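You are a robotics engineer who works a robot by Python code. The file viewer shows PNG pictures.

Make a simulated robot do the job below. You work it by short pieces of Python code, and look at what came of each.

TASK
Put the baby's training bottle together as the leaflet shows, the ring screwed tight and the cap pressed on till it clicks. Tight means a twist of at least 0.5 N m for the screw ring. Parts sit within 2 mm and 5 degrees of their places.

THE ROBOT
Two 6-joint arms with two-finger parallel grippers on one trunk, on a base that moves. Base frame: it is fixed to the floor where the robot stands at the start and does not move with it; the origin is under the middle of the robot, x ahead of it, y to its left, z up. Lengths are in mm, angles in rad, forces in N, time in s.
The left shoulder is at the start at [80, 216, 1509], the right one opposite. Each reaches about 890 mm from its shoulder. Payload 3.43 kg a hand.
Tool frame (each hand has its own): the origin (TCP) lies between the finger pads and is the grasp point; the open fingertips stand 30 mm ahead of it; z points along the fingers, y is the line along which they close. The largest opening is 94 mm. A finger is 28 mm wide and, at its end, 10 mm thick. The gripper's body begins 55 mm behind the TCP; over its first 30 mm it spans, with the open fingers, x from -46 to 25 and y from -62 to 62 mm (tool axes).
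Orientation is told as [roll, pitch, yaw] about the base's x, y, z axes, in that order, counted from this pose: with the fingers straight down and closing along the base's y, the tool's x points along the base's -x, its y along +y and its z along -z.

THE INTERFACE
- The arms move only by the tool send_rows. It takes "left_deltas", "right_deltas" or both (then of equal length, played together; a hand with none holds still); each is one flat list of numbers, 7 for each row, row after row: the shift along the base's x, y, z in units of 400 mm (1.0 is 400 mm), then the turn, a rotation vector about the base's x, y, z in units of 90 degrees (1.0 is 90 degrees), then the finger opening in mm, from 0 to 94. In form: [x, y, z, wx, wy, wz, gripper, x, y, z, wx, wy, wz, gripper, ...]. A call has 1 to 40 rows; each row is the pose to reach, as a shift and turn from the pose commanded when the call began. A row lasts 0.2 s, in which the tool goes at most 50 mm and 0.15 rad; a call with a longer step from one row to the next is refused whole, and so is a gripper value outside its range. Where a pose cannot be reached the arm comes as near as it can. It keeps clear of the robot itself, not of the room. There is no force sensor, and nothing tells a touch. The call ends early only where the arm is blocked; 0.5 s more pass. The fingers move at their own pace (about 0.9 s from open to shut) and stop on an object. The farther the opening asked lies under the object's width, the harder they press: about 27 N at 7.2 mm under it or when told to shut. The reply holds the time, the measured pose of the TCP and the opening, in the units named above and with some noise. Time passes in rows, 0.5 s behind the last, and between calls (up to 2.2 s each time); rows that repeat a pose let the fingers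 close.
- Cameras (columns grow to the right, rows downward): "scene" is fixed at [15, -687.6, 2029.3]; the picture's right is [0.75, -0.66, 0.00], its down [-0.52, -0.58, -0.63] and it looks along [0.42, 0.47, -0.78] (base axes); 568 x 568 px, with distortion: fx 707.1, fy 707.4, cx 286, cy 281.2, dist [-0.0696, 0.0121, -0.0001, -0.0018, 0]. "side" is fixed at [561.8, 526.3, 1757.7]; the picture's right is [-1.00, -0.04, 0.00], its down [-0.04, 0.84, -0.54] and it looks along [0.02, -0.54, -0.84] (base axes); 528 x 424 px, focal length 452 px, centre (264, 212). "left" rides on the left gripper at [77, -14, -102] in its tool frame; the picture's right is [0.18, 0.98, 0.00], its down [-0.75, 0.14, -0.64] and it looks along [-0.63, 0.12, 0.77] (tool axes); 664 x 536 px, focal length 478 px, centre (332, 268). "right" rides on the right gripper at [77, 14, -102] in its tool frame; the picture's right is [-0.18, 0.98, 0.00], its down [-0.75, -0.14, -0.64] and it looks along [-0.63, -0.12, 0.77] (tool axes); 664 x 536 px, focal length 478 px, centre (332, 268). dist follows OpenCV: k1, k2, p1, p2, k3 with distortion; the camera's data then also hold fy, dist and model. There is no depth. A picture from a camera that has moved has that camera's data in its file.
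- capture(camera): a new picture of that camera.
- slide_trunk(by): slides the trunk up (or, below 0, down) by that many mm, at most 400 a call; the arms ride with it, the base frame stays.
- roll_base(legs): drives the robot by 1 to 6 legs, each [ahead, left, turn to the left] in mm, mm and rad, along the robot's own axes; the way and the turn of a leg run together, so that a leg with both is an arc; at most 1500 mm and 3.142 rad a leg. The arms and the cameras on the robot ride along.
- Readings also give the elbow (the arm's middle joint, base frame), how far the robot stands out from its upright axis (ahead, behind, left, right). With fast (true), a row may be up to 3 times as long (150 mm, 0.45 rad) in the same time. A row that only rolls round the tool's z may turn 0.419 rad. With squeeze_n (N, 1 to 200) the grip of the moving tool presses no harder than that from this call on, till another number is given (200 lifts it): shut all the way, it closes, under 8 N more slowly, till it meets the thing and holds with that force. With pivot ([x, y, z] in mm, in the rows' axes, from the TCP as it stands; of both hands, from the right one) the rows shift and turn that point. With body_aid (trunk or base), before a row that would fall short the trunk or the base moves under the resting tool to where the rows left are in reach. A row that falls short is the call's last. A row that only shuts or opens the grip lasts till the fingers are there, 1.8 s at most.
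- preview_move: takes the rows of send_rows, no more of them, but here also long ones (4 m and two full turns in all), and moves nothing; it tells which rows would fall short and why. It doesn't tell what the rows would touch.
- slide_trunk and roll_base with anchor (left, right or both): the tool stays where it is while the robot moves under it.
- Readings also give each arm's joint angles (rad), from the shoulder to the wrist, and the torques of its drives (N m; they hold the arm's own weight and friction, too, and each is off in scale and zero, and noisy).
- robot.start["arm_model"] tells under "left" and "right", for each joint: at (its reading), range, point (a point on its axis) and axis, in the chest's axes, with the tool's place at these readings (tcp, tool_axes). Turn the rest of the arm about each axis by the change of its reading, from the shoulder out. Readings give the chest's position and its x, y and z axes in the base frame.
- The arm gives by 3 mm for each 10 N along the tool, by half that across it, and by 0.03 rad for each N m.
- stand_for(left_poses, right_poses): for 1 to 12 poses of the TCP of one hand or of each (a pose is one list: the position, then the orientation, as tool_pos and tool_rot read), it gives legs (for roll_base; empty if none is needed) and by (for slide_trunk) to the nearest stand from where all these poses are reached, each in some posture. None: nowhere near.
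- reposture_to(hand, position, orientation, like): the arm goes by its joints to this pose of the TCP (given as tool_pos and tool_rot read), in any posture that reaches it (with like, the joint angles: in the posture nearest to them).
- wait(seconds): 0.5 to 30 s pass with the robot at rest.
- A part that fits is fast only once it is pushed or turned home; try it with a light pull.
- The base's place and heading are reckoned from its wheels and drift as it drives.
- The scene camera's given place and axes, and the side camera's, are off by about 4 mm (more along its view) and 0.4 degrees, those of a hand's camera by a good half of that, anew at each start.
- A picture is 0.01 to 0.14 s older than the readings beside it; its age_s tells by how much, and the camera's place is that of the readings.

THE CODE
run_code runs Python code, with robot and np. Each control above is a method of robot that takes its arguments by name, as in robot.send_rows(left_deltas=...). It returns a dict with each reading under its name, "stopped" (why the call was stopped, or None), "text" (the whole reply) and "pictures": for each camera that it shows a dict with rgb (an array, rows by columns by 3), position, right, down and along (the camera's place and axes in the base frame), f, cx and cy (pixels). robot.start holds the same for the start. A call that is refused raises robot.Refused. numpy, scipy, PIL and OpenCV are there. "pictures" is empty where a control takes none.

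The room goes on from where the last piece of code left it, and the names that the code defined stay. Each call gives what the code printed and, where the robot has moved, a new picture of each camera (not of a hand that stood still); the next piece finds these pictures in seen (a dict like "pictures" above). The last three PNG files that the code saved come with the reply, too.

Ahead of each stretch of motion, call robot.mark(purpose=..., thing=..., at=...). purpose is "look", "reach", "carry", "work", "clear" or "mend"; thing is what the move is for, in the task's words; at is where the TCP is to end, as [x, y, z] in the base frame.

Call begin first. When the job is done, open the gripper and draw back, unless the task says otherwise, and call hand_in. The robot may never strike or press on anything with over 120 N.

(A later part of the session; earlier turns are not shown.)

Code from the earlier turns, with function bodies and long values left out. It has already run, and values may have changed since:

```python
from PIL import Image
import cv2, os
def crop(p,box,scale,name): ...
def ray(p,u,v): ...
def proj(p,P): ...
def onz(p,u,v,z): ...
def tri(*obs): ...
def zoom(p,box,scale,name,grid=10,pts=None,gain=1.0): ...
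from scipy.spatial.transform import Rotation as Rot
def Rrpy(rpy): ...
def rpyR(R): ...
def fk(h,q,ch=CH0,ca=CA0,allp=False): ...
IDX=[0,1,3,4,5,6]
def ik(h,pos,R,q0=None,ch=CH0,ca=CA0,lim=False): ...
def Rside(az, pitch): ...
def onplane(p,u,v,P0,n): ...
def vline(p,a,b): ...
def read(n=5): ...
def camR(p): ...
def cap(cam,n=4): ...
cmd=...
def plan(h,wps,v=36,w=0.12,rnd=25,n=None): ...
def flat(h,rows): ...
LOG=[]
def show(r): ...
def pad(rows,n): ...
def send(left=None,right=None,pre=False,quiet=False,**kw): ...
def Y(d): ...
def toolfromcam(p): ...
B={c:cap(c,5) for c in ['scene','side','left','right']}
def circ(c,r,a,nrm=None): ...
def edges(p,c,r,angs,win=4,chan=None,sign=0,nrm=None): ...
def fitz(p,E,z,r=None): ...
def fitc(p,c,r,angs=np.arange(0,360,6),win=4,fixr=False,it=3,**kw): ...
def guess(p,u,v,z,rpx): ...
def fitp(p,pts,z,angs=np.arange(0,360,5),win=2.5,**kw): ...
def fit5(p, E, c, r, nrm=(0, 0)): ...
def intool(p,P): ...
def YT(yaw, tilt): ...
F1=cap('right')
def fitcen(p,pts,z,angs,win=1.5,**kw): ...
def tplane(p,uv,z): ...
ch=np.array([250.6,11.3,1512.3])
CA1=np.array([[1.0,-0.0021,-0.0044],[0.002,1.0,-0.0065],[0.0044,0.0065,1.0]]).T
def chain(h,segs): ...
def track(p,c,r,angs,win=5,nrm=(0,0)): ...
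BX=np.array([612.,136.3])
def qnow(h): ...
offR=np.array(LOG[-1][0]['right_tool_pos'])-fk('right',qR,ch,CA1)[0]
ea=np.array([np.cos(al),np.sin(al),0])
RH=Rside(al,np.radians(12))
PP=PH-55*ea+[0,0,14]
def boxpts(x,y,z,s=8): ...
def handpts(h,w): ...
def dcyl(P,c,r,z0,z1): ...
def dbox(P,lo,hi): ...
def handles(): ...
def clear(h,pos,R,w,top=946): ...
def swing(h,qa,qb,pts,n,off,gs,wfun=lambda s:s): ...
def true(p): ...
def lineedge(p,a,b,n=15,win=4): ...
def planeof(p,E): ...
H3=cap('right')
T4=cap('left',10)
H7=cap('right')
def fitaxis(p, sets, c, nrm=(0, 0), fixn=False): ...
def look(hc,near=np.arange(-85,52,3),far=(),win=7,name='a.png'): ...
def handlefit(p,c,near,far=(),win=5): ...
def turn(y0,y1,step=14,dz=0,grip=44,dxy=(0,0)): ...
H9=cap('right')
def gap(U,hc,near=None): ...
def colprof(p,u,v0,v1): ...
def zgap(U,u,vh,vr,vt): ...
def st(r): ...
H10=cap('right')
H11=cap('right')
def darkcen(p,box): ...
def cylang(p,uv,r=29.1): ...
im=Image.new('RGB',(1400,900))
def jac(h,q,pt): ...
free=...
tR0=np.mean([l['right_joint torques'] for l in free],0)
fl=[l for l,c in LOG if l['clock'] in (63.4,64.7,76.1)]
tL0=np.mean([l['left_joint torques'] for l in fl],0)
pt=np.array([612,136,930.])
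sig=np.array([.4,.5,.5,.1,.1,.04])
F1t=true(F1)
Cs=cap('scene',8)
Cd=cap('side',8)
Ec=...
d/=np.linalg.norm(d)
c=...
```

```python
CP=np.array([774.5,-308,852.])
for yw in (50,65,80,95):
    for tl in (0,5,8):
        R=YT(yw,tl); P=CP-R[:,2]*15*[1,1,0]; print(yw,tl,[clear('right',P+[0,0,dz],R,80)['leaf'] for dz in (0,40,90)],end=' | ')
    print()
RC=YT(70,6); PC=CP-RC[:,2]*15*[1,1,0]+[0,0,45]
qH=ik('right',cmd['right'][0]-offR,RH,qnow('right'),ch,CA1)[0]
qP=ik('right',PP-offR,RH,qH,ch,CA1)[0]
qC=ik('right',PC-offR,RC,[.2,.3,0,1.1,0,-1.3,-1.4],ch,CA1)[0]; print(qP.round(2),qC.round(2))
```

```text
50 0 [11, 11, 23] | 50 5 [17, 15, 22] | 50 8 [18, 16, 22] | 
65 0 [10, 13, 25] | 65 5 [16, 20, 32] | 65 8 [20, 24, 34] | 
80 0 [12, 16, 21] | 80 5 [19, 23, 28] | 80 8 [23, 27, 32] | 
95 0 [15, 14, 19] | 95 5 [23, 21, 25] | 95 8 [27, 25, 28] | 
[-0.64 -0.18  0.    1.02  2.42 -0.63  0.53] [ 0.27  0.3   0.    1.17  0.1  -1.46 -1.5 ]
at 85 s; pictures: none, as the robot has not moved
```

```python
RC=YT(80,6); PC=CP-RC[:,2]*15*[1,1,0]+[0,0,48]
qC=ik('right',PC-offR,RC,[.2,.3,0,1.1,0,-1.3,-1.6],ch,CA1)[0]
p0=cmd['left'][0]; Rl=cmd['left'][1]; RW=YT(-72,33); PW=np.array([570,272,985.])
L_=[(p0+[0,0,.5],Y(-66.2),60.),(p0+[0,0,1.5],Y(-66.2),80.)]
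save=cmd['left']; cmd['left']=list(L_[-1]); L_+=plan('left',[(p0+[-6,14,24],Y(-67),80),(p0+[-24,62,42],YT(-69,8),80),(PW,RW,80)],v=22,w=.11,rnd=12); cmd['left']=save
pr=cmd['right'][0]
R_=[(pr,RH,47.)]*2+[(pr,RH,60.),(pr,RH,78.),(pr,RH,90.)]
save=cmd['right']; cmd['right']=list(R_[-1]); R_+=plan('right',[(pr-12*ea+[0,0,1],RH,94),(PP,RH,94)],v=12,rnd=6); cmd['right']=save
print(len(L_),len(R_),[min(clear('left',*x,top=940).items(),key=lambda t:t[1]) for x in L_])
r=send(L_,R_,pre=True)
rowsC,Q=swing('right',qP,qC,[PP,[548,42,925],[560,-30,995],[620,-170,1005],[720,-295,965],PC],40,offR,[94,94,90,80],wfun=lambda s:np.interp(s,[0,.05,.93,1],[0,.02,.985,1]))
rowsC[-1]=(PC,RC,80.); prev=(PP,RH)
for (P,R,g),q in zip(rowsC,Q):
    c=clear('right',P,R,g,top=975); k=sorted(c,key=c.get)[:2]
    print(P.round(),'step',round(np.linalg.norm(P-prev[0])),round(Rot.from_matrix(R@prev[1].T).magnitude(),3),q.round(2),[(x,c[x]) for x in k]); prev=(P,R)
```

```text
12 12 [('collar', 3), ('collar', 5), ('collar', 10), ('top', 17), ('top', 22), ('top', 34), ('top', 47), ('handle', 56), ('handle', 63), ('handle', 73), ('handle', 83), ('handle', 87)]
12 rows: left hand would fall short: row 12 (row 12: the arm would meet the robot's body; short by 6.0 mm and 0.035 rad; the last pose is in reach with the trunk moved by -50.0 mm; with body_aid the robot looks for a place from which the rows are in reach)
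[575.  73. 864.] step 2 0.013 [-0.64 -0.19  0.    1.03  2.41 -0.63  0.52] [('handle', 24), ('table', 26)]
[571.  71. 870.] step 7 0.038 [-0.63 -0.21  0.    1.07  2.4  -0.64  0.5 ] [('handle', 22), ('table', 30)]
[567.  67. 877.] step 10 0.057 [-0.62 -0.24  0.    1.11  2.37 -0.65  0.48] [('handle', 19), ('bottle', 35)]
[562.  63. 885.] step 10 0.122 [-0.6  -0.26  0.    1.15  2.3  -0.67  0.41] [('handle', 13), ('collar', 29)]
[558.  59. 893.] step 10 0.122 [-0.57 -0.28  0.    1.19  2.23 -0.7   0.35] [('handle', 12), ('collar', 28)]
[554.  55. 901.] step 10 0.123 [-0.54 -0.31  0.    1.24  2.17 -0.72  0.29] [('handle', 16), ('collar', 33)]
[551.  51. 910.] step 10 0.123 [-0.5  -0.33  0.    1.29  2.1  -0.75  0.22] [('handle', 23), ('collar', 39)]
[549.  45. 919.] step 11 0.124 [-0.47 -0.35  0.    1.34  2.03 -0.77  0.16] [('handle', 34), ('post', 37)]
[547.  40. 929.] step 11 0.124 [-0.43 -0.38  0.    1.39  1.97 -0.8   0.1 ] [('post', 41), ('handle', 47)]
[547.  33. 939.] step 12 0.125 [-0.39 -0.4   0.    1.45  1.9  -0.82  0.03] [('post', 45), ('handle', 58)]
[547.  26. 949.] step 13 0.126 [-0.34 -0.43  0.    1.5   1.83 -0.84 -0.03] [('post', 45), ('handle', 57)]
[548.  18. 959.] step 13 0.126 [-0.29 -0.45  0.    1.56  1.76 -0.87 -0.1 ] [('post', 47), ('handle', 59)]
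[549.   8. 969.] step 14 0.126 [-0.24 -0.48  0.    1.62  1.7  -0.89 -0.16] [('post', 53), ('handle', 64)]
[552.  -2. 978.] step 14 0.125 [-0.18 -0.5   0.    1.68  1.63 -0.92 -0.22] [('post', 48), ('handle', 73)]
[555. -14. 987.] step 15 0.124 [-0.12 -0.52  0.    1.74  1.56 -0.94 -0.29] [('post', 46), ('handle', 85)]
[559. -27. 994.] step 16 0.123 [-0.06 -0.55  0.    1.79  1.5  -0.97 -0.35] [('post', 49), ('handle', 98)]
[564. -42. 999.] step 17 0.121 [ 0.01 -0.56  0.    1.84  1.43 -0.99 -0.41] [('post', 49), ('tube', 113)]
[ 569.  -58. 1004.] step 18 0.12 [ 0.09 -0.58  0.    1.89  1.36 -1.02 -0.48] [('post', 46), ('tube', 113)]
[ 576.  -76. 1007.] step 19 0.118 [ 0.16 -0.58  0.    1.93  1.3  -1.04 -0.54] [('post', 44), ('tube', 113)]
[ 583.  -94. 1008.] step 20 0.117 [ 0.23 -0.58  0.    1.96  1.23 -1.07 -0.6 ] [('post', 47), ('tube', 105)]
[ 591. -114. 1009.] step 21 0.117 [ 0.29 -0.58  0.    1.98  1.16 -1.09 -0.67] [('post', 50), ('tube', 96)]
[ 600. -134. 1008.] step 22 0.116 [ 0.35 -0.56  0.    2.    1.1  -1.11 -0.73] [('post', 57), ('tube', 92)]
[ 611. -154. 1007.] step 23 0.116 [ 0.4  -0.53  0.    2.01  1.03 -1.14 -0.79] [('post', 73), ('tube', 92)]
[ 622. -174. 1004.] step 23 0.117 [ 0.43 -0.49  0.    2.01  0.96 -1.16 -0.86] [('post', 92), ('tube', 97)]
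[ 635. -194. 1001.] step 24 0.117 [ 0.46 -0.45  0.    2.    0.89 -1.19 -0.92] [('post', 89), ('tube', 90)]
[ 649. -214.  997.] step 24 0.117 [ 0.47 -0.4   0.    1.98  0.83 -1.21 -0.99] [('post', 85), ('leaf', 85)]
[ 663. -232.  993.] step 24 0.116 [ 0.48 -0.34  0.    1.95  0.76 -1.24 -1.05] [('leaf', 74), ('post', 87)]
[ 677. -250.  987.] step 23 0.115 [ 0.48 -0.28  0.    1.92  0.69 -1.26 -1.11] [('leaf', 66), ('tube', 95)]
[ 690. -266.  981.] step 22 0.115 [ 0.48 -0.22  0.    1.88  0.63 -1.29 -1.18] [('leaf', 61), ('tube', 103)]
[ 703. -280.  975.] step 20 0.115 [ 0.47 -0.16  0.    1.83  0.56 -1.31 -1.24] [('leaf', 59), ('tube', 103)]
[ 716. -291.  968.] step 18 0.116 [ 0.45 -0.11  0.    1.78  0.49 -1.34 -1.3 ] [('leaf', 61), ('tube', 106)]
[ 726. -300.  960.] step 16 0.118 [ 0.43 -0.05  0.    1.72  0.43 -1.36 -1.37] [('leaf', 51), ('tube', 112)]
[ 736. -306.  953.] step 14 0.12 [ 0.4   0.    0.    1.66  0.36 -1.38 -1.43] [('leaf', 44), ('table', 106)]
[ 744. -310.  944.] step 12 0.123 [ 0.38  0.05  0.    1.6   0.29 -1.41 -1.49] [('leaf', 42), ('table', 98)]
[ 751. -312.  936.] step 11 0.126 [ 0.34  0.1   0.    1.53  0.23 -1.43 -1.56] [('leaf', 42), ('table', 91)]
[ 758. -313.  927.] step 11 0.13 [ 0.31  0.15  0.    1.45  0.16 -1.46 -1.62] [('leaf', 42), ('table', 84)]
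[ 763. -312.  918.] step 11 0.075 [ 0.29  0.2   0.    1.36  0.13 -1.47 -1.65] [('leaf', 34), ('table', 78)]
[ 769. -311.  909.] step 11 0.055 [ 0.28  0.25  0.    1.27  0.11 -1.47 -1.66] [('leaf', 29), ('table', 71)]
[ 773. -310.  902.] step 8 0.047 [ 0.27  0.29  0.    1.19  0.1  -1.48 -1.67] [('leaf', 26), ('table', 67)]
[ 774. -310.  900.] step 3 0.017 [ 0.27  0.31  0.    1.16  0.1  -1.48 -1.68] [('leaf', 25), ('table', 65)]
at 85 s; pictures: scene, side
```

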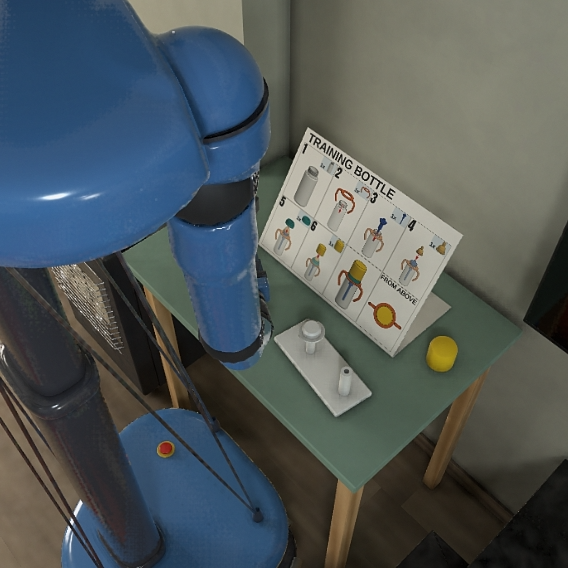

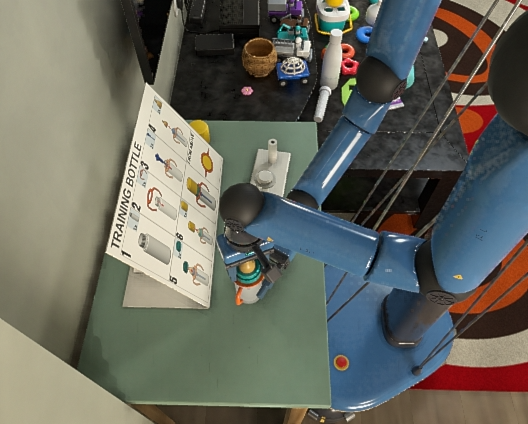

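```python
RW=YT(-95,33); PW=np.array([628,275,985.])
L_=[(p0+[0,0,.5],Y(-66.2),60.),(p0+[0,0,1.5],Y(-66.2),80.)]
save=cmd['left']; cmd['left']=list(L_[-1]); L_+=plan('left',[(p0+[-4,12,24],Y(-68),80),(p0+[-6,62,46],YT(-78,8),80),(PW,RW,80)],v=22,w=.12,rnd=12); cmd['left']=save
print(len(L_),[min(clear('left',*x,top=940).items(),key=lambda t:t[1]) for x in L_],[round(dcyl(handpts('left',g)@R.T+P,BX,15.5,930,975)) for P,R,g in L_])
r=send(L_,R_,pre=True)
if 'every row' in r['text']:
    robot.mark(purpose='clear',thing='screw ring (left hand) and bottle (right hand)',at=[628,275,985])
    r=send(L_,R_)
    W1=cap('left',8); H12=cap('right')
    zoom(W1,(200,40,480,340),4,'a.png',grid=20)
```

```text
12 [('collar', 3), ('collar', 5), ('collar', 10), ('top', 15), ('top', 20), ('top', 32), ('top', 45), ('top', 55), ('top', 67), ('handle', 76), ('handle', 84), ('handle', 87)] [13, 23, 23, 21, 21, 30, 42, 53, 67, 82, 96, 102]
12 rows: every row is in reach
left [627.2, 276.9, 985.0] [-0.003, -0.572, -1.654] w 79.8 | cmd [628. 275. 985.] [ 0.    -0.576 -1.658] 
   q [0.49, -0.026, 0.0, 1.752, 0.52, -2.002, -1.99] tq [0.04, 8.08, -0.39, 5.93, 0.6, -0.32, -0.02]
right [575.5, 73.9, 860.8] [-0.004, 1.352, -2.099] w 93.5 | cmd [576.   73.9 862. ] [ 0.     1.361 -2.094] 
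   q [-0.635, -0.166, 0.0, 0.986, 2.436, -0.649, 0.506] tq [-1.76, 4.43, 0.28, 6.54, 0.6, -1.03, -0.02]
stopped None t 88.2 chest [249.4, 11.5, 1511.8] base [245.8, 1.7, -0.008]
at 88 s; pictures: scene, right, left, side, a.png
```

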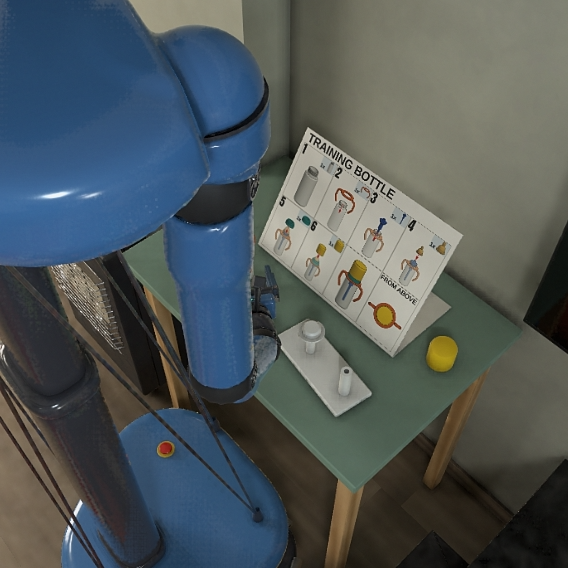

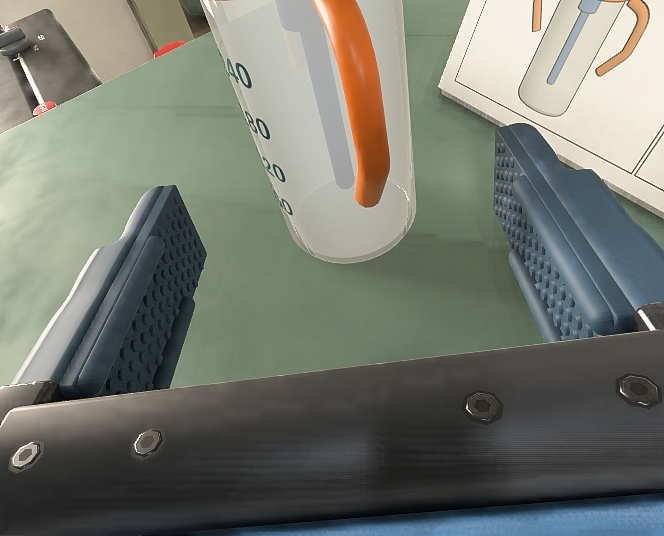

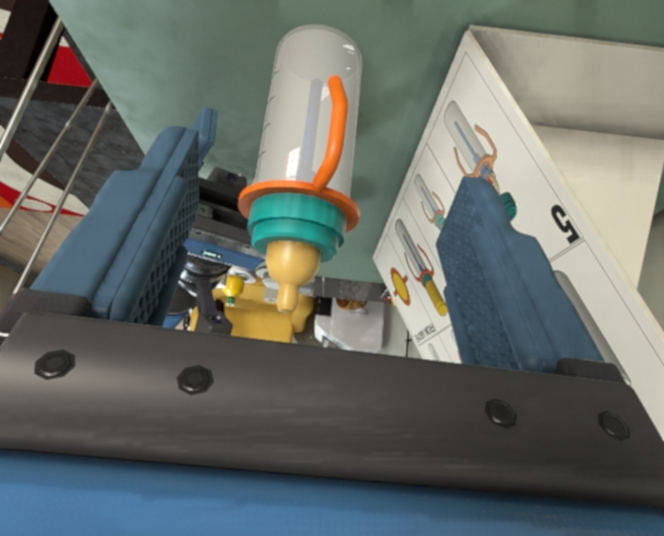

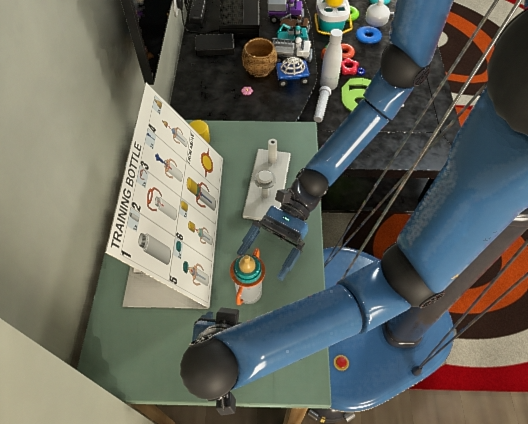

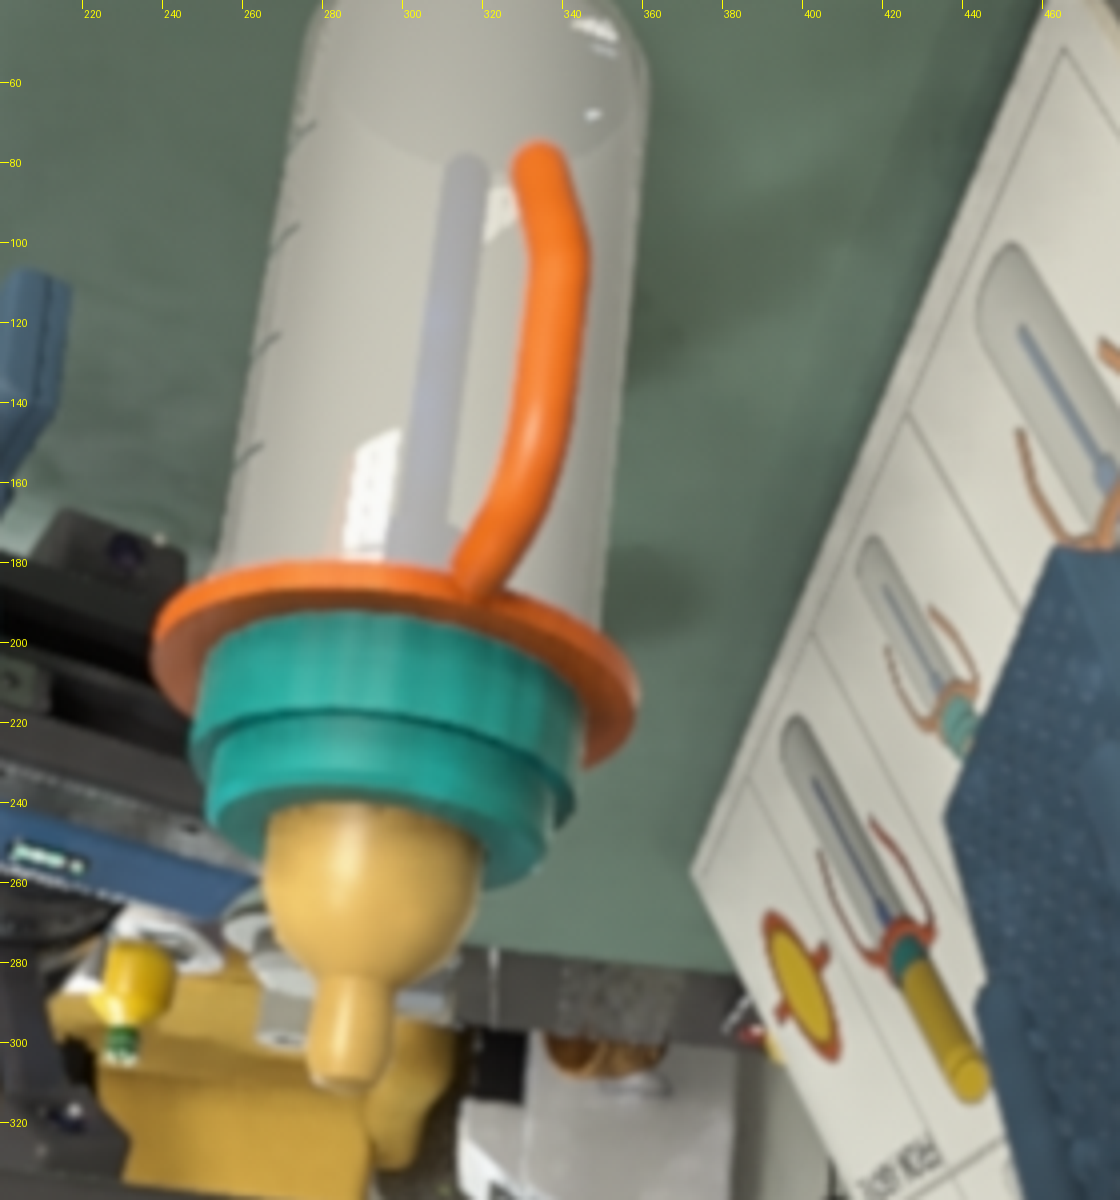

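```python
HAZ=74
qP=ik('right',PP-offR,RH,qnow('right'),ch,CA1)[0]
rowsC,Q=swing('right',qP,qC,[PP,[553,38,925],[600,-35,1000],[668,-175,1005],[735,-298,962],PC],38,offR,[94,94,90,80],wfun=lambda s:np.interp(s,[0,.06,.95,1],[0,.02,.985,1]))
rowsC[-1]=(PC,RC,80.); prev=(PP,RH); mins={}; mx=0
for (P,R,g),q in zip(rowsC,Q):
    c=clear('right',P,R,g,top=975)
    for k in c: mins[k]=min(mins.get(k,999),c[k])
    mx=max(mx,Rot.from_matrix(R@prev[1].T).magnitude()); prev=(P,R)
print(mins,round(mx,3),'min q2',min(q[1] for q in Q).round(2))
r=send(right=rowsC,pre=True)
```

```text
{'table': 26, 'bottle': 33, 'collar': 32, 'top': 46, 'handle': 18, 'post': 34, 'tube': 75, 'rack': 30, 'leaf': 25, 'pillar': 364} 0.139 min q2 -0.47
38 rows: right hand would fall short: row 31, 32, 33, 34, 35, 36, 37, 38 (row 31: joint 6 at its end (1 is at the shoulder); short by 3.0 mm and 1.449 rad; another posture of the arm reaches the last pose; with body_aid the robot looks for a place from which the rows are in reach)
at 88 s; pictures: scene, side
```

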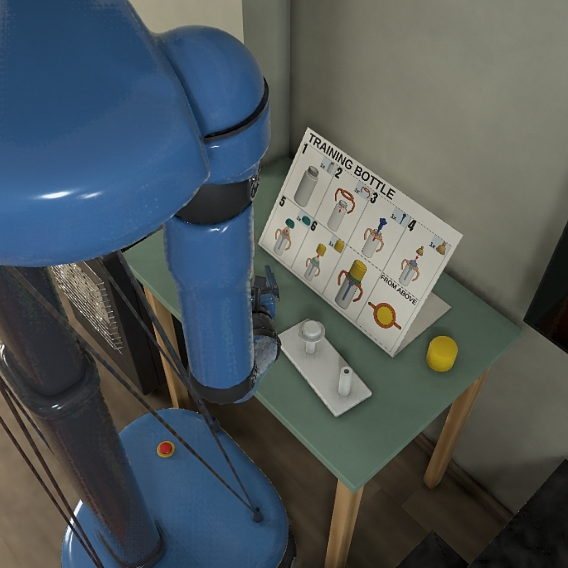

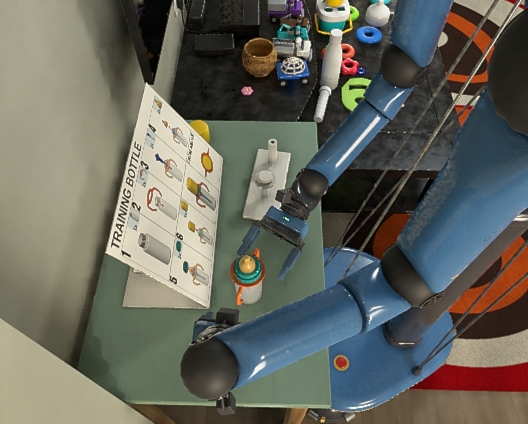

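```python
def flat(h,rows):
    o=[]; pv=np.zeros(3)
    for p,R,g in rows:
        v=Rot.from_matrix(R@cmd[h][1].T).as_rotvec(); a=np.linalg.norm(v)
        if a>1e-6:
            v2=v/a*(a-2*np.pi)
            if np.linalg.norm(v2-pv)<np.linalg.norm(v-pv): v=v2
        pv=v
        o+=list((p-cmd[h][0])/400)+list(v/(np.pi/2))+[float(np.clip(g,0,94))]
    return [float(x) for x in o]
print(np.linalg.norm(np.array(flat('right',rowsC)).reshape(-1,7)[:,3:6],axis=1).round(2))
r=send(right=rowsC,pre=True)
```

```text
[0.01 0.03 0.06 0.13 0.21 0.29 0.37 0.45 0.54 0.62 0.7  0.79 0.87 0.96
 1.04 1.12 1.2  1.27 1.34 1.41 1.48 1.54 1.61 1.67 1.72 1.78 1.83 1.88
 1.93 1.97 2.01 2.06 2.1  2.13 2.17 2.17 2.17 2.16]
38 rows: every row is in reach
at 88 s; pictures: scene, side
```

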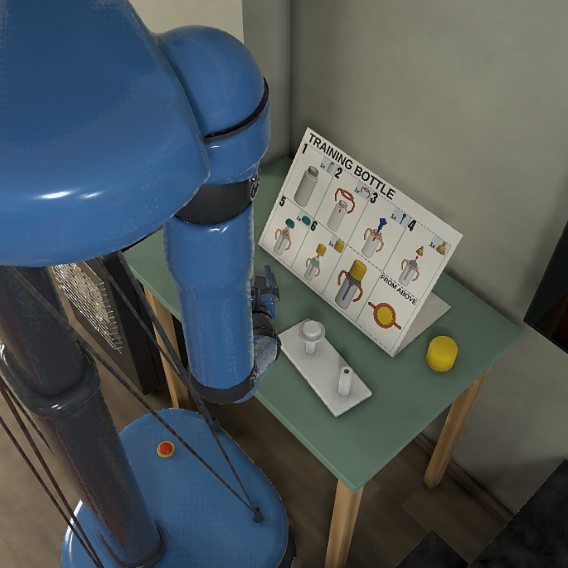

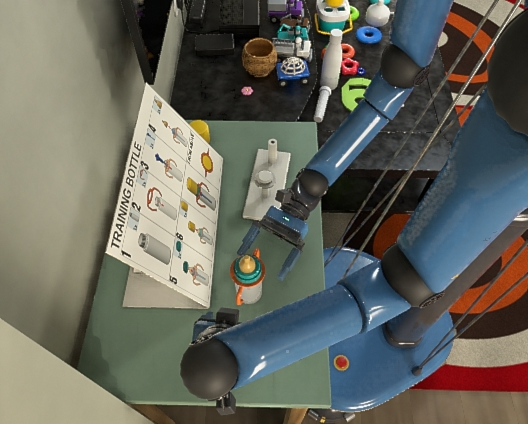

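```python
robot.mark(purpose='reach',thing='cap',at=[774,-309,850])
r=send(right=rowsC)
K1=cap('right'); K1t=true(K1); tp,tR=toolfromcam(K1); print(tp.round(1),rpyR(tR).round(4))
W2=cap('left',10)
zoom(K1,(220,20,460,280),4.5,'a.png',grid=20)
```

```text
left [627.5, 277.1, 984.5] [-0.002, -0.577, -1.656] w 79.8 | cmd [628. 275. 985.] [ 0.    -0.576 -1.658] 
   q [0.492, -0.024, 0.0, 1.749, 0.522, -2.002, -1.993] tq [-0.63, 7.7, -0.71, 6.39, 0.61, -0.3, 0.03]
right [774.3, -311.0, 899.8] [0.0, -0.109, 1.4] w 80.6 | cmd [ 774.2 -309.5  900. ] [-0.    -0.105  1.396] 
   q [0.272, 0.318, 0.0, 1.127, 0.115, -1.456, -1.686] tq [-0.77, 12.96, 0.25, 8.04, 0.27, 0.0, 0.02]
stopped None t 96.4 chest [249.6, 11.2, 1511.8] base [245.8, 1.6, -0.008]
[ 775.  -312.4  901.2] [-4.0000e-04 -1.0630e-01  1.3991e+00]
at 96 s; pictures: scene, right, side, a.png
```

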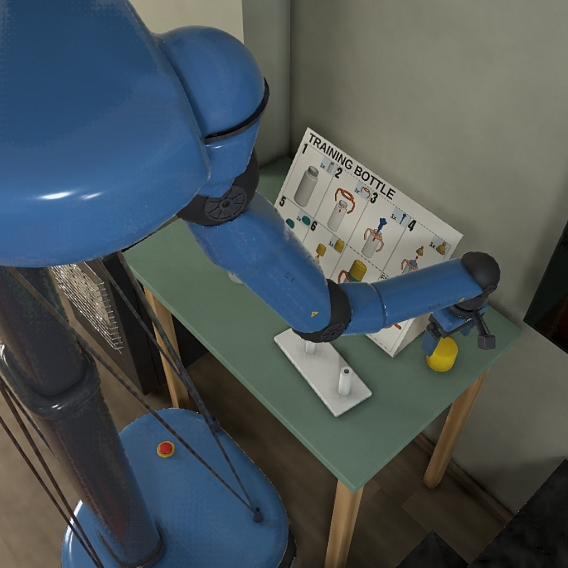

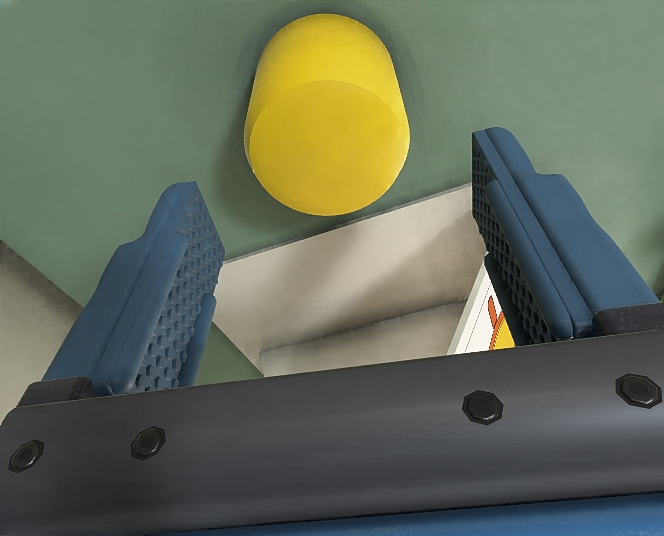

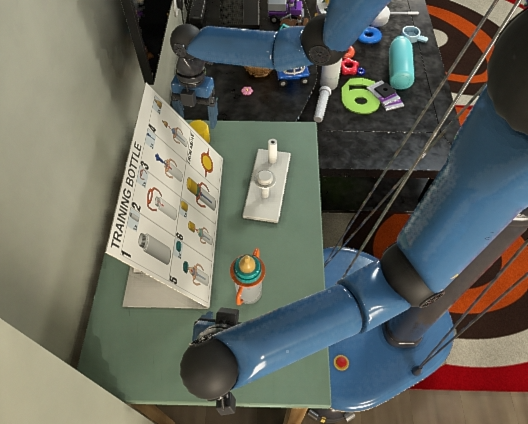

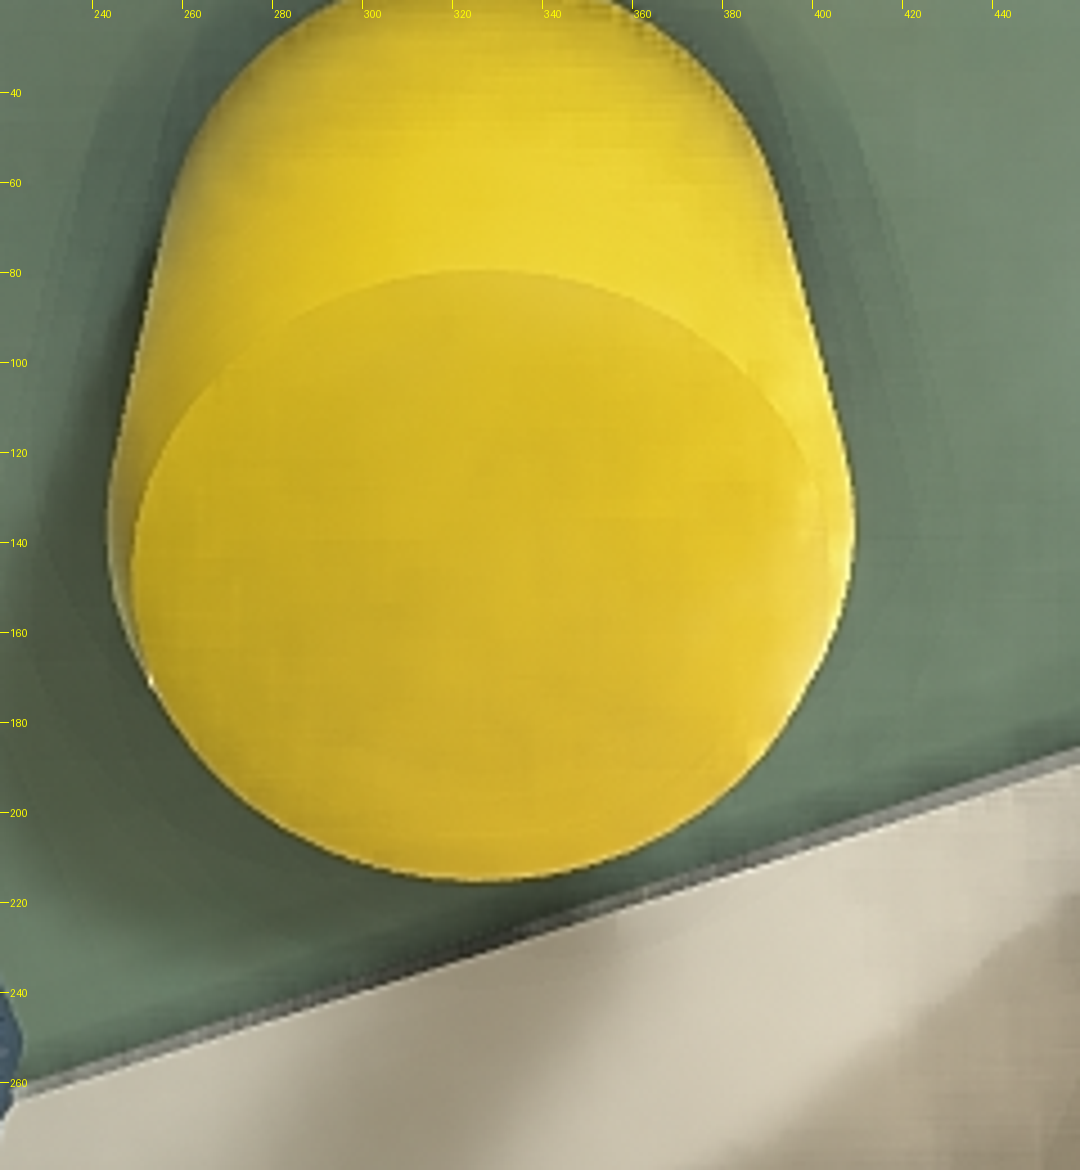

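```python
_,_,_,Ek=fitp(K1t,[(248.8,146),(403.5,142),(327,79.3),(326,215.3)],854,angs=np.r_[np.arange(5,135,4),np.arange(205,360,4)],win=2)
_,_,_,Ekb=fitp(K1t,[(262,50),(285,24),(324,13),(365,24),(386,46)],803.5,angs=np.arange(190,310,4),win=2.5)
for z in (851,853,855,857):
    c,rr,_=fitz(K1t,Ek,z); print(z,c.round(2),round(rr,2),'F1',fitz(F1t,Ec,z)[0].round(1),round(fitz(F1t,Ec,z)[1],2),'OD',np.linalg.norm(onz(K1t,243.5,137,z-4)-onz(K1t,409.3,135,z-4)).round(2))
for z in (801,803,805): print(z,fitz(K1t,Ekb,z))
W2t=true(W2)
zoom(W2,(225,165,375,325),7.5,'a.png',grid=10)
```

```text
851 [ 777.56 -312.04  851.  ] 26.32 F1 [ 779.3 -309.2  851. ] 26.3 OD 56.16
853 [ 777.12 -313.25  853.  ] 25.95 F1 [ 776.4 -308.4  853. ] 26.04 OD 55.38
855 [ 776.69 -314.46  855.  ] 25.57 F1 [ 773.5 -307.5  855. ] 25.79 OD 54.6
857 [ 776.25 -315.67  857.  ] 25.2 F1 [ 770.6 -306.7  857. ] 25.53 OD 53.82
801 (array([ 777.55746347, -312.12694733,  801.        ]), np.float64(28.611814746012612), np.float64(0.024449589366941638))
803 (array([ 777.23581441, -313.01726285,  803.        ]), np.float64(28.31143084136276), np.float64(0.02419499664320668))
805 (array([ 776.91416561, -313.90757788,  805.        ]), np.float64(28.01104732482437), np.float64(0.023940343232290218))
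at 96 s; pictures: a.png
```

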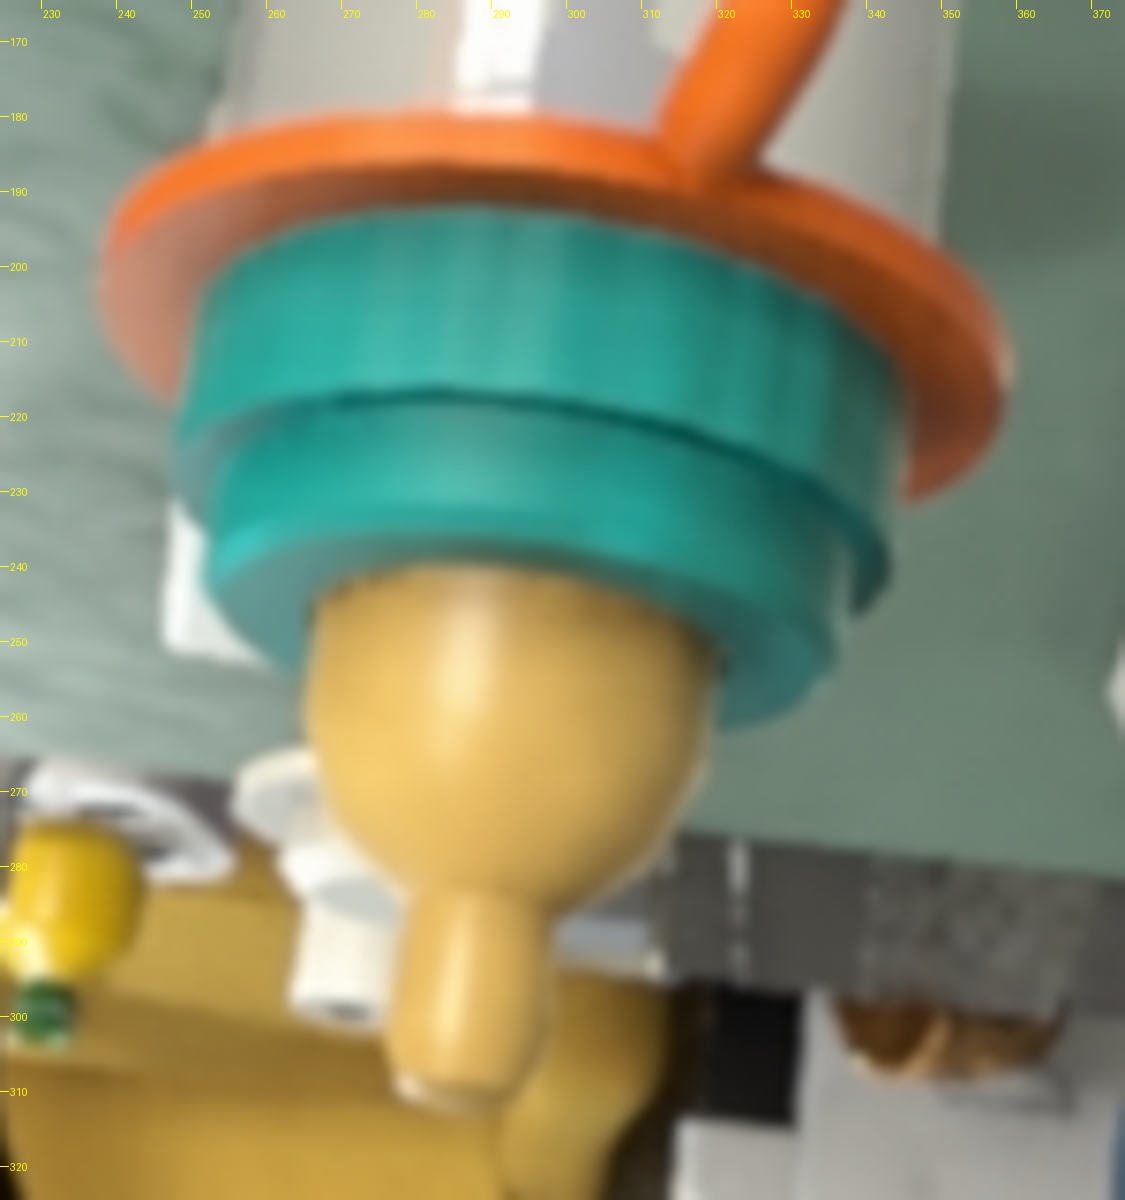

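```python
PG=np.array([776.3,-311.2,846.]); print(clear('right',PG,RC,72))
rows=plan('right',[(PG+[0,0,30],RC,76),(PG,RC,68)],v=16,rnd=6)+[(PG,RC,60.),(PG,RC,44.)]
r=send(right=rows)
K2=cap('right'); K2t=true(K2); tp,tR=toolfromcam(K2); print(tp.round(1),rpyR(tR).round(4))
zoom(K2,(190,60,470,340),4,'a.png',grid=20)
```

```text
{'table': 11, 'bottle': 401, 'collar': 393, 'top': 408, 'handle': 378, 'post': 181, 'tube': 145, 'rack': 89, 'leaf': 22, 'pillar': 652}
left [627.5, 277.1, 984.5] [-0.002, -0.577, -1.656] w 79.8 | cmd [628. 275. 985.] [ 0.    -0.576 -1.658] 
   q [0.492, -0.024, 0.0, 1.749, 0.522, -2.002, -1.993] tq [-0.6, 7.83, -0.64, 6.33, 0.64, -0.25, 0.04]
right [776.7, -311.7, 846.8] [0.003, -0.104, 1.396] w 56.3 | cmd [ 776.3 -311.2  846. ] [-0.    -0.105  1.396] 
   q [0.272, 0.405, 0.0, 0.815, 0.117, -1.236, -1.712] tq [-1.39, 13.87, 0.3, 7.52, 0.15, -0.03, 0.1]
stopped None t 98.6 chest [249.5, 11.2, 1511.8] base [245.9, 1.6, -0.008]
[ 776.8 -312.3  846.7] [ 0.004  -0.1029  1.3977]
at 99 s; pictures: scene, right, side, a.png
```

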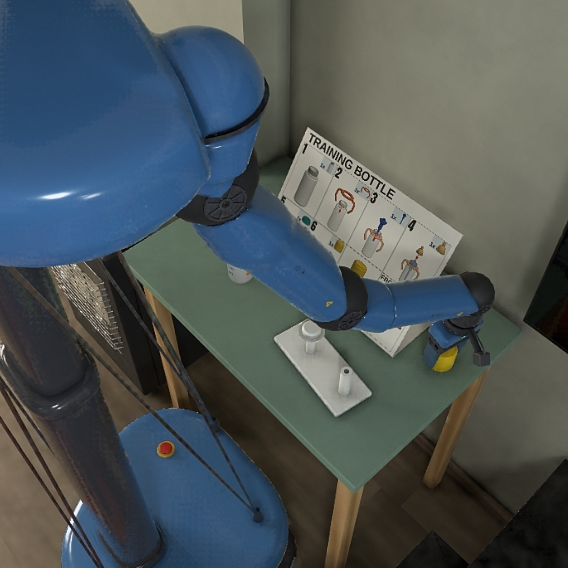

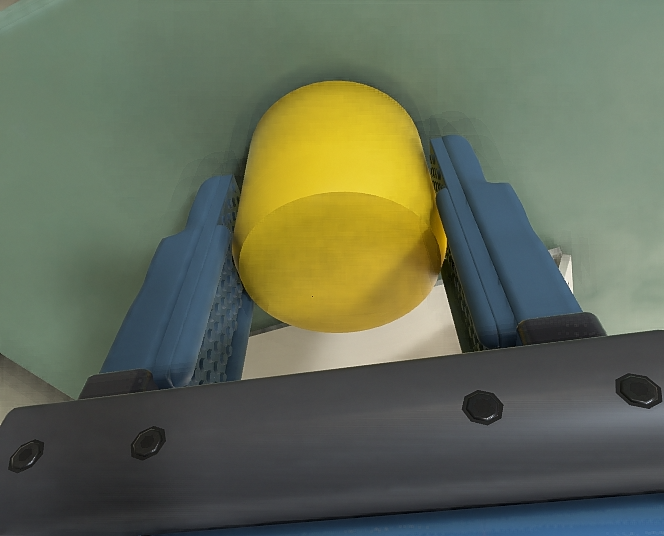

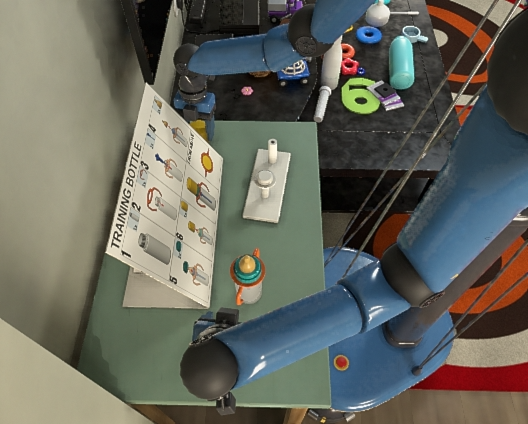

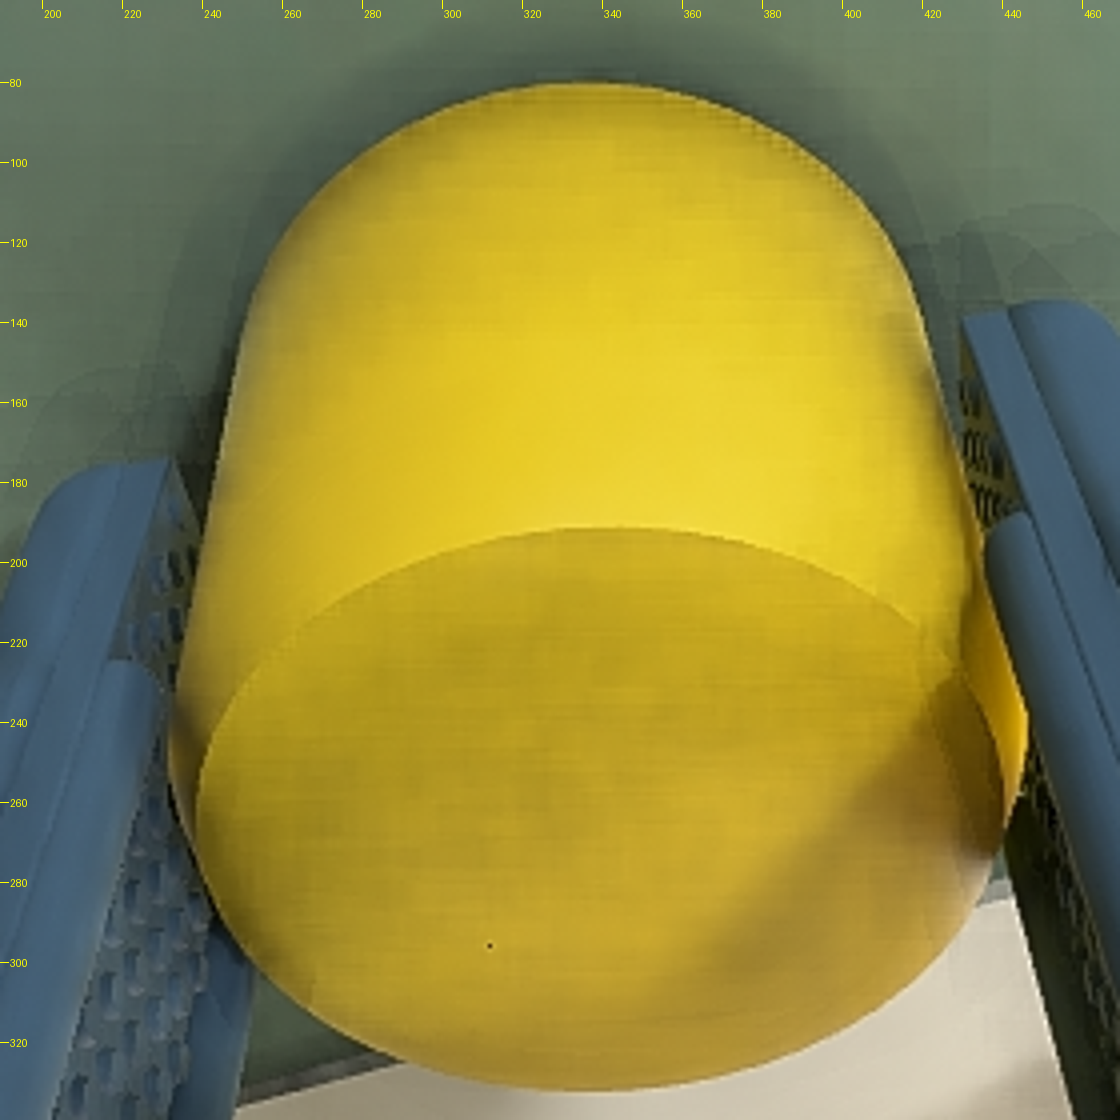

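```python
def capfit(p):
    pt=true(p); tp,tR=toolfromcam(p); z=tp[2]; az=np.degrees(rpyR(tR)[2])-80
    _,_,_,Et=fitp(pt,[(238.5,264),(440.8,260),(342,191.3),(336,332.3)],z+5,angs=az+np.r_[np.arange(10,130,4),np.arange(205,345,4)],win=3)
    _,_,_,Eb=fitp(pt,[(258,125),(290,91.5),(336,80),(385,92),(413,119)],z-45,angs=az+np.arange(192,308,4),win=3)
    return pt,Et,Eb
pt,Et,Eb=capfit(K2)
for z in (850,851,852,853): print(z,fitz(pt,Et,z),fitz(K1t,Ek,z)[1])
for z in (800,801,802,803): print(z,fitz(pt,Eb,z))
ct,nt,e_=fit5(pt,Et,fitz(pt,Et,851)[0],26.4); print('top',ct.round(2),np.degrees(nt).round(2),(tR.T@(ct-tp)).round(2))
cb=fitz(pt,Eb,801.2)[0]; capb=tR.T@(cb-tp); print('bottom in tool',capb.round(2))
# bottle as the left camera sees it now
hcW,nW,eW=fitaxis(W2t,[(edges(W2t,[612,136,912.3],36.25,np.r_[np.arange(25,62,3),np.arange(88,150,3)],5,chan=(-1,.5,1),sign=1),36.25,-3.1)],[612,136,915.4],(0,0),True); print('left view',hcW.round(1),eW)
RC2=YT(51,6); PK=np.r_[612,136.3,953.]-RC2@capb+[-1,1.3,1.5]; print(PK)
p0=cmd['right'][0]
rows=chain('right',[([(p0+[-3,-4,60],RC,44),([700,-255,985],YT(72,6),44),([625,40,1036],YT(54,6),44),([PK[0],PK[1],1036],RC2,44)],dict(v=34,rnd=20)),([(PK,RC2,44)],dict(v=16))])
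for P,R,g in rows:
    c=clear('right',P,R,56,top=975); b=P+R@capb; cp=circ(b,28.6,np.arange(0,360,10))
    print(P.round(),sorted(c.items(),key=lambda t:t[1])[:2],'cap-nipple',round(dcyl(cp,BX,6.3,950,974)),'cap-leaf',round(((cp-[698,0,806])@np.array([-257,0,151.])/298.1).min()),round(cp[:,1].max()))
r=send(right=rows,pre=True)
```

```text
850 (array([ 777.34434783, -309.42045603,  850.        ]), np.float64(26.478737689656928), np.float64(0.04032037281419143)) 26.510080079382824
851 (array([ 777.02135229, -310.41719897,  851.        ]), np.float64(26.17582006258728), np.float64(0.03985342426064875)) 26.322755858565312
852 (array([ 776.69835642, -311.41394137,  852.        ]), np.float64(25.8729025448006), np.float64(0.03938669460881883)) 26.135431626143102
853 (array([ 776.37536018, -312.41068322,  853.        ]), np.float64(25.569985128408604), np.float64(0.03892018257184304)) 25.94810737957406
800 (array([ 776.95725981, -309.96860267,  800.        ]), np.float64(28.817439010685796), np.float64(0.010907250111674927))
801 (array([ 776.75456033, -310.59863687,  801.        ]), np.float64(28.607716833109617), np.float64(0.010827286912263645))
802 (array([ 776.55186084, -311.22867105,  802.        ]), np.float64(28.397994689787854), np.float64(0.010747336321763612))
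803 (array([ 776.34916135, -311.8587052 ,  803.        ]), np.float64(28.188272580724092), np.float64(0.01066739821351348))
top [ 777.24 -309.77  850.36] [-0.04  0.19] [-2.9  -0.01 -3.39]
bottom in tool [ 3.18  0.15 45.41]
left view [610.3 136.1 917. ] 0.06699082857706529
[610.11834133 136.26994358 999.99236262]
[ 776. -312.  857.] [('table', 22), ('leaf', 23)] cap-nipple 462 cap-leaf -89 -282
[ 774. -314.  888.] [('leaf', 28), ('table', 53)] cap-nipple 455 cap-leaf -72 -284
[ 764. -307.  916.] [('leaf', 27), ('table', 81)] cap-nipple 440 cap-leaf -49 -277
[ 744. -291.  938.] [('leaf', 31), ('table', 103)] cap-nipple 415 cap-leaf -21 -261
[ 724. -275.  959.] [('leaf', 23), ('tube', 116)] cap-nipple 391 cap-leaf 7 -245
[ 705. -257.  979.] [('leaf', 32), ('tube', 105)] cap-nipple 368 cap-leaf 34 -227
[ 693. -229.  989.] [('leaf', 47), ('tube', 101)] cap-nipple 338 cap-leaf 49 -199
[ 685. -197.  995.] [('leaf', 56), ('post', 88)] cap-nipple 305 cap-leaf 59 -167
[ 677. -165. 1001.] [('leaf', 66), ('post', 79)] cap-nipple 272 cap-leaf 68 -135
[ 669. -133. 1006.] [('leaf', 76), ('post', 77)] cap-nipple 239 cap-leaf 78 -103
[ 661. -100. 1012.] [('post', 83), ('leaf', 86)] cap-nipple 205 cap-leaf 88 -70
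[ 653.  -68. 1017.] [('post', 95), ('leaf', 96)] cap-nipple 172 cap-leaf 98 -38
[ 644.  -36. 1023.] [('leaf', 106), ('post', 114)] cap-nipple 139 cap-leaf 108 -6
[ 636.   -4. 1028.] [('top', 87), ('handle', 103)] cap-nipple 106 cap-leaf 118 26
[ 628.   28. 1034.] [('top', 59), ('handle', 94)] cap-nipple 74 cap-leaf 127 58
[ 622.   61. 1036.] [('top', 37), ('collar', 90)] cap-nipple 43 cap-leaf 134 91
[ 617.   95. 1036.] [('top', 32), ('collar', 88)] cap-nipple 18 cap-leaf 138 125
[ 612.  125. 1036.] [('top', 30), ('collar', 88)] cap-nipple 21 cap-leaf 142 155
[ 610.  136. 1036.] [('top', 31), ('collar', 88)] cap-nipple 26 cap-leaf 144 166
[ 610.  136. 1031.] [('top', 26), ('collar', 83)] cap-nipple 24 cap-leaf 141 166
[ 610.  136. 1018.] [('top', 13), ('collar', 70)] cap-nipple 21 cap-leaf 135 166
[ 610.  136. 1005.] [('top', 5), ('collar', 56)] cap-nipple 21 cap-leaf 128 166
[ 610.  136. 1000.] [('top', 5), ('collar', 52)] cap-nipple 21 cap-leaf 126 166
23 rows: every row is in reach
at 99 s; pictures: scene, side
```

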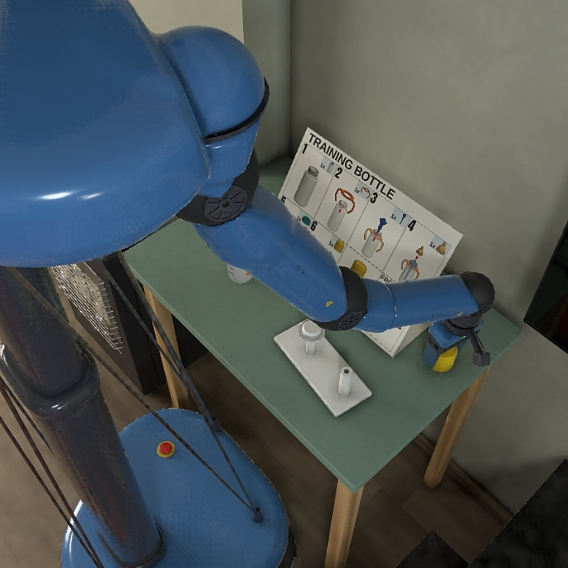

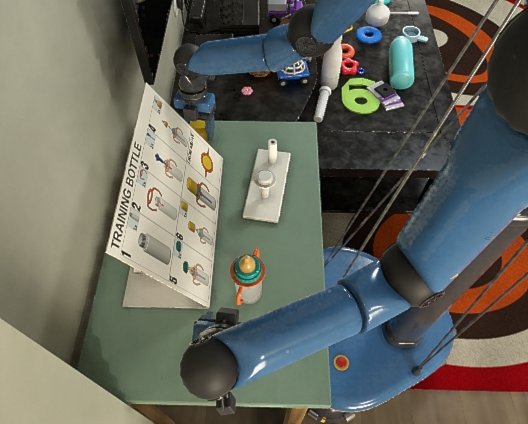

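```python
PK=PK+[0,0,-3]
rows=chain('right',[([(p0+[-3,-4,55],RC,44),([680,-290,985],YT(74,6),44),([622,40,1036],YT(54,6),44),([PK[0],PK[1],1036],RC2,44)],dict(v=35,rnd=20)),([(PK,RC2,44)],dict(v=17))])
print(min(clear('right',P,R,56)['leaf'] for P,R,g in rows))
r=send(right=rows,pre=True)
if 'every row' in r['text']:
    robot.mark(purpose='carry',thing='cap',at=[610,136,976])
    r=send(right=rows)
    K3=cap('right'); K3t=true(K3); tp,tR=toolfromcam(K3); W3=cap('left',10)
    zoom(K3,(190,0,470,280),4,'a.png',grid=20)
    zoom(W3,(225,165,375,325),7.5,'b.png',grid=10)
```

```text
23
24 rows: every row is in reach
left [628.0, 276.4, 985.7] [-0.002, -0.577, -1.656] w 79.8 | cmd [628. 275. 985.] [ 0.    -0.576 -1.658] 
   q [0.492, -0.024, 0.0, 1.749, 0.522, -2.002, -1.991] tq [-0.74, 7.97, -0.82, 6.68, 0.6, -0.31, 0.07]
right [612.0, 136.5, 996.6] [0.002, -0.11, 0.891] w 56.3 | cmd [610.1 136.3 997. ] [-0.    -0.105  0.89 ] 
   q [-0.883, 0.19, 0.0, 1.616, 0.003, -1.689, -0.007] tq [-0.72, 11.41, 0.27, 8.34, 0.14, 0.13, 0.06]
stopped None t 103.9 chest [249.7, 11.4, 1511.8] base [245.9, 1.6, -0.008]
at 104 s; pictures: scene, right, side, a.png, b.png
```

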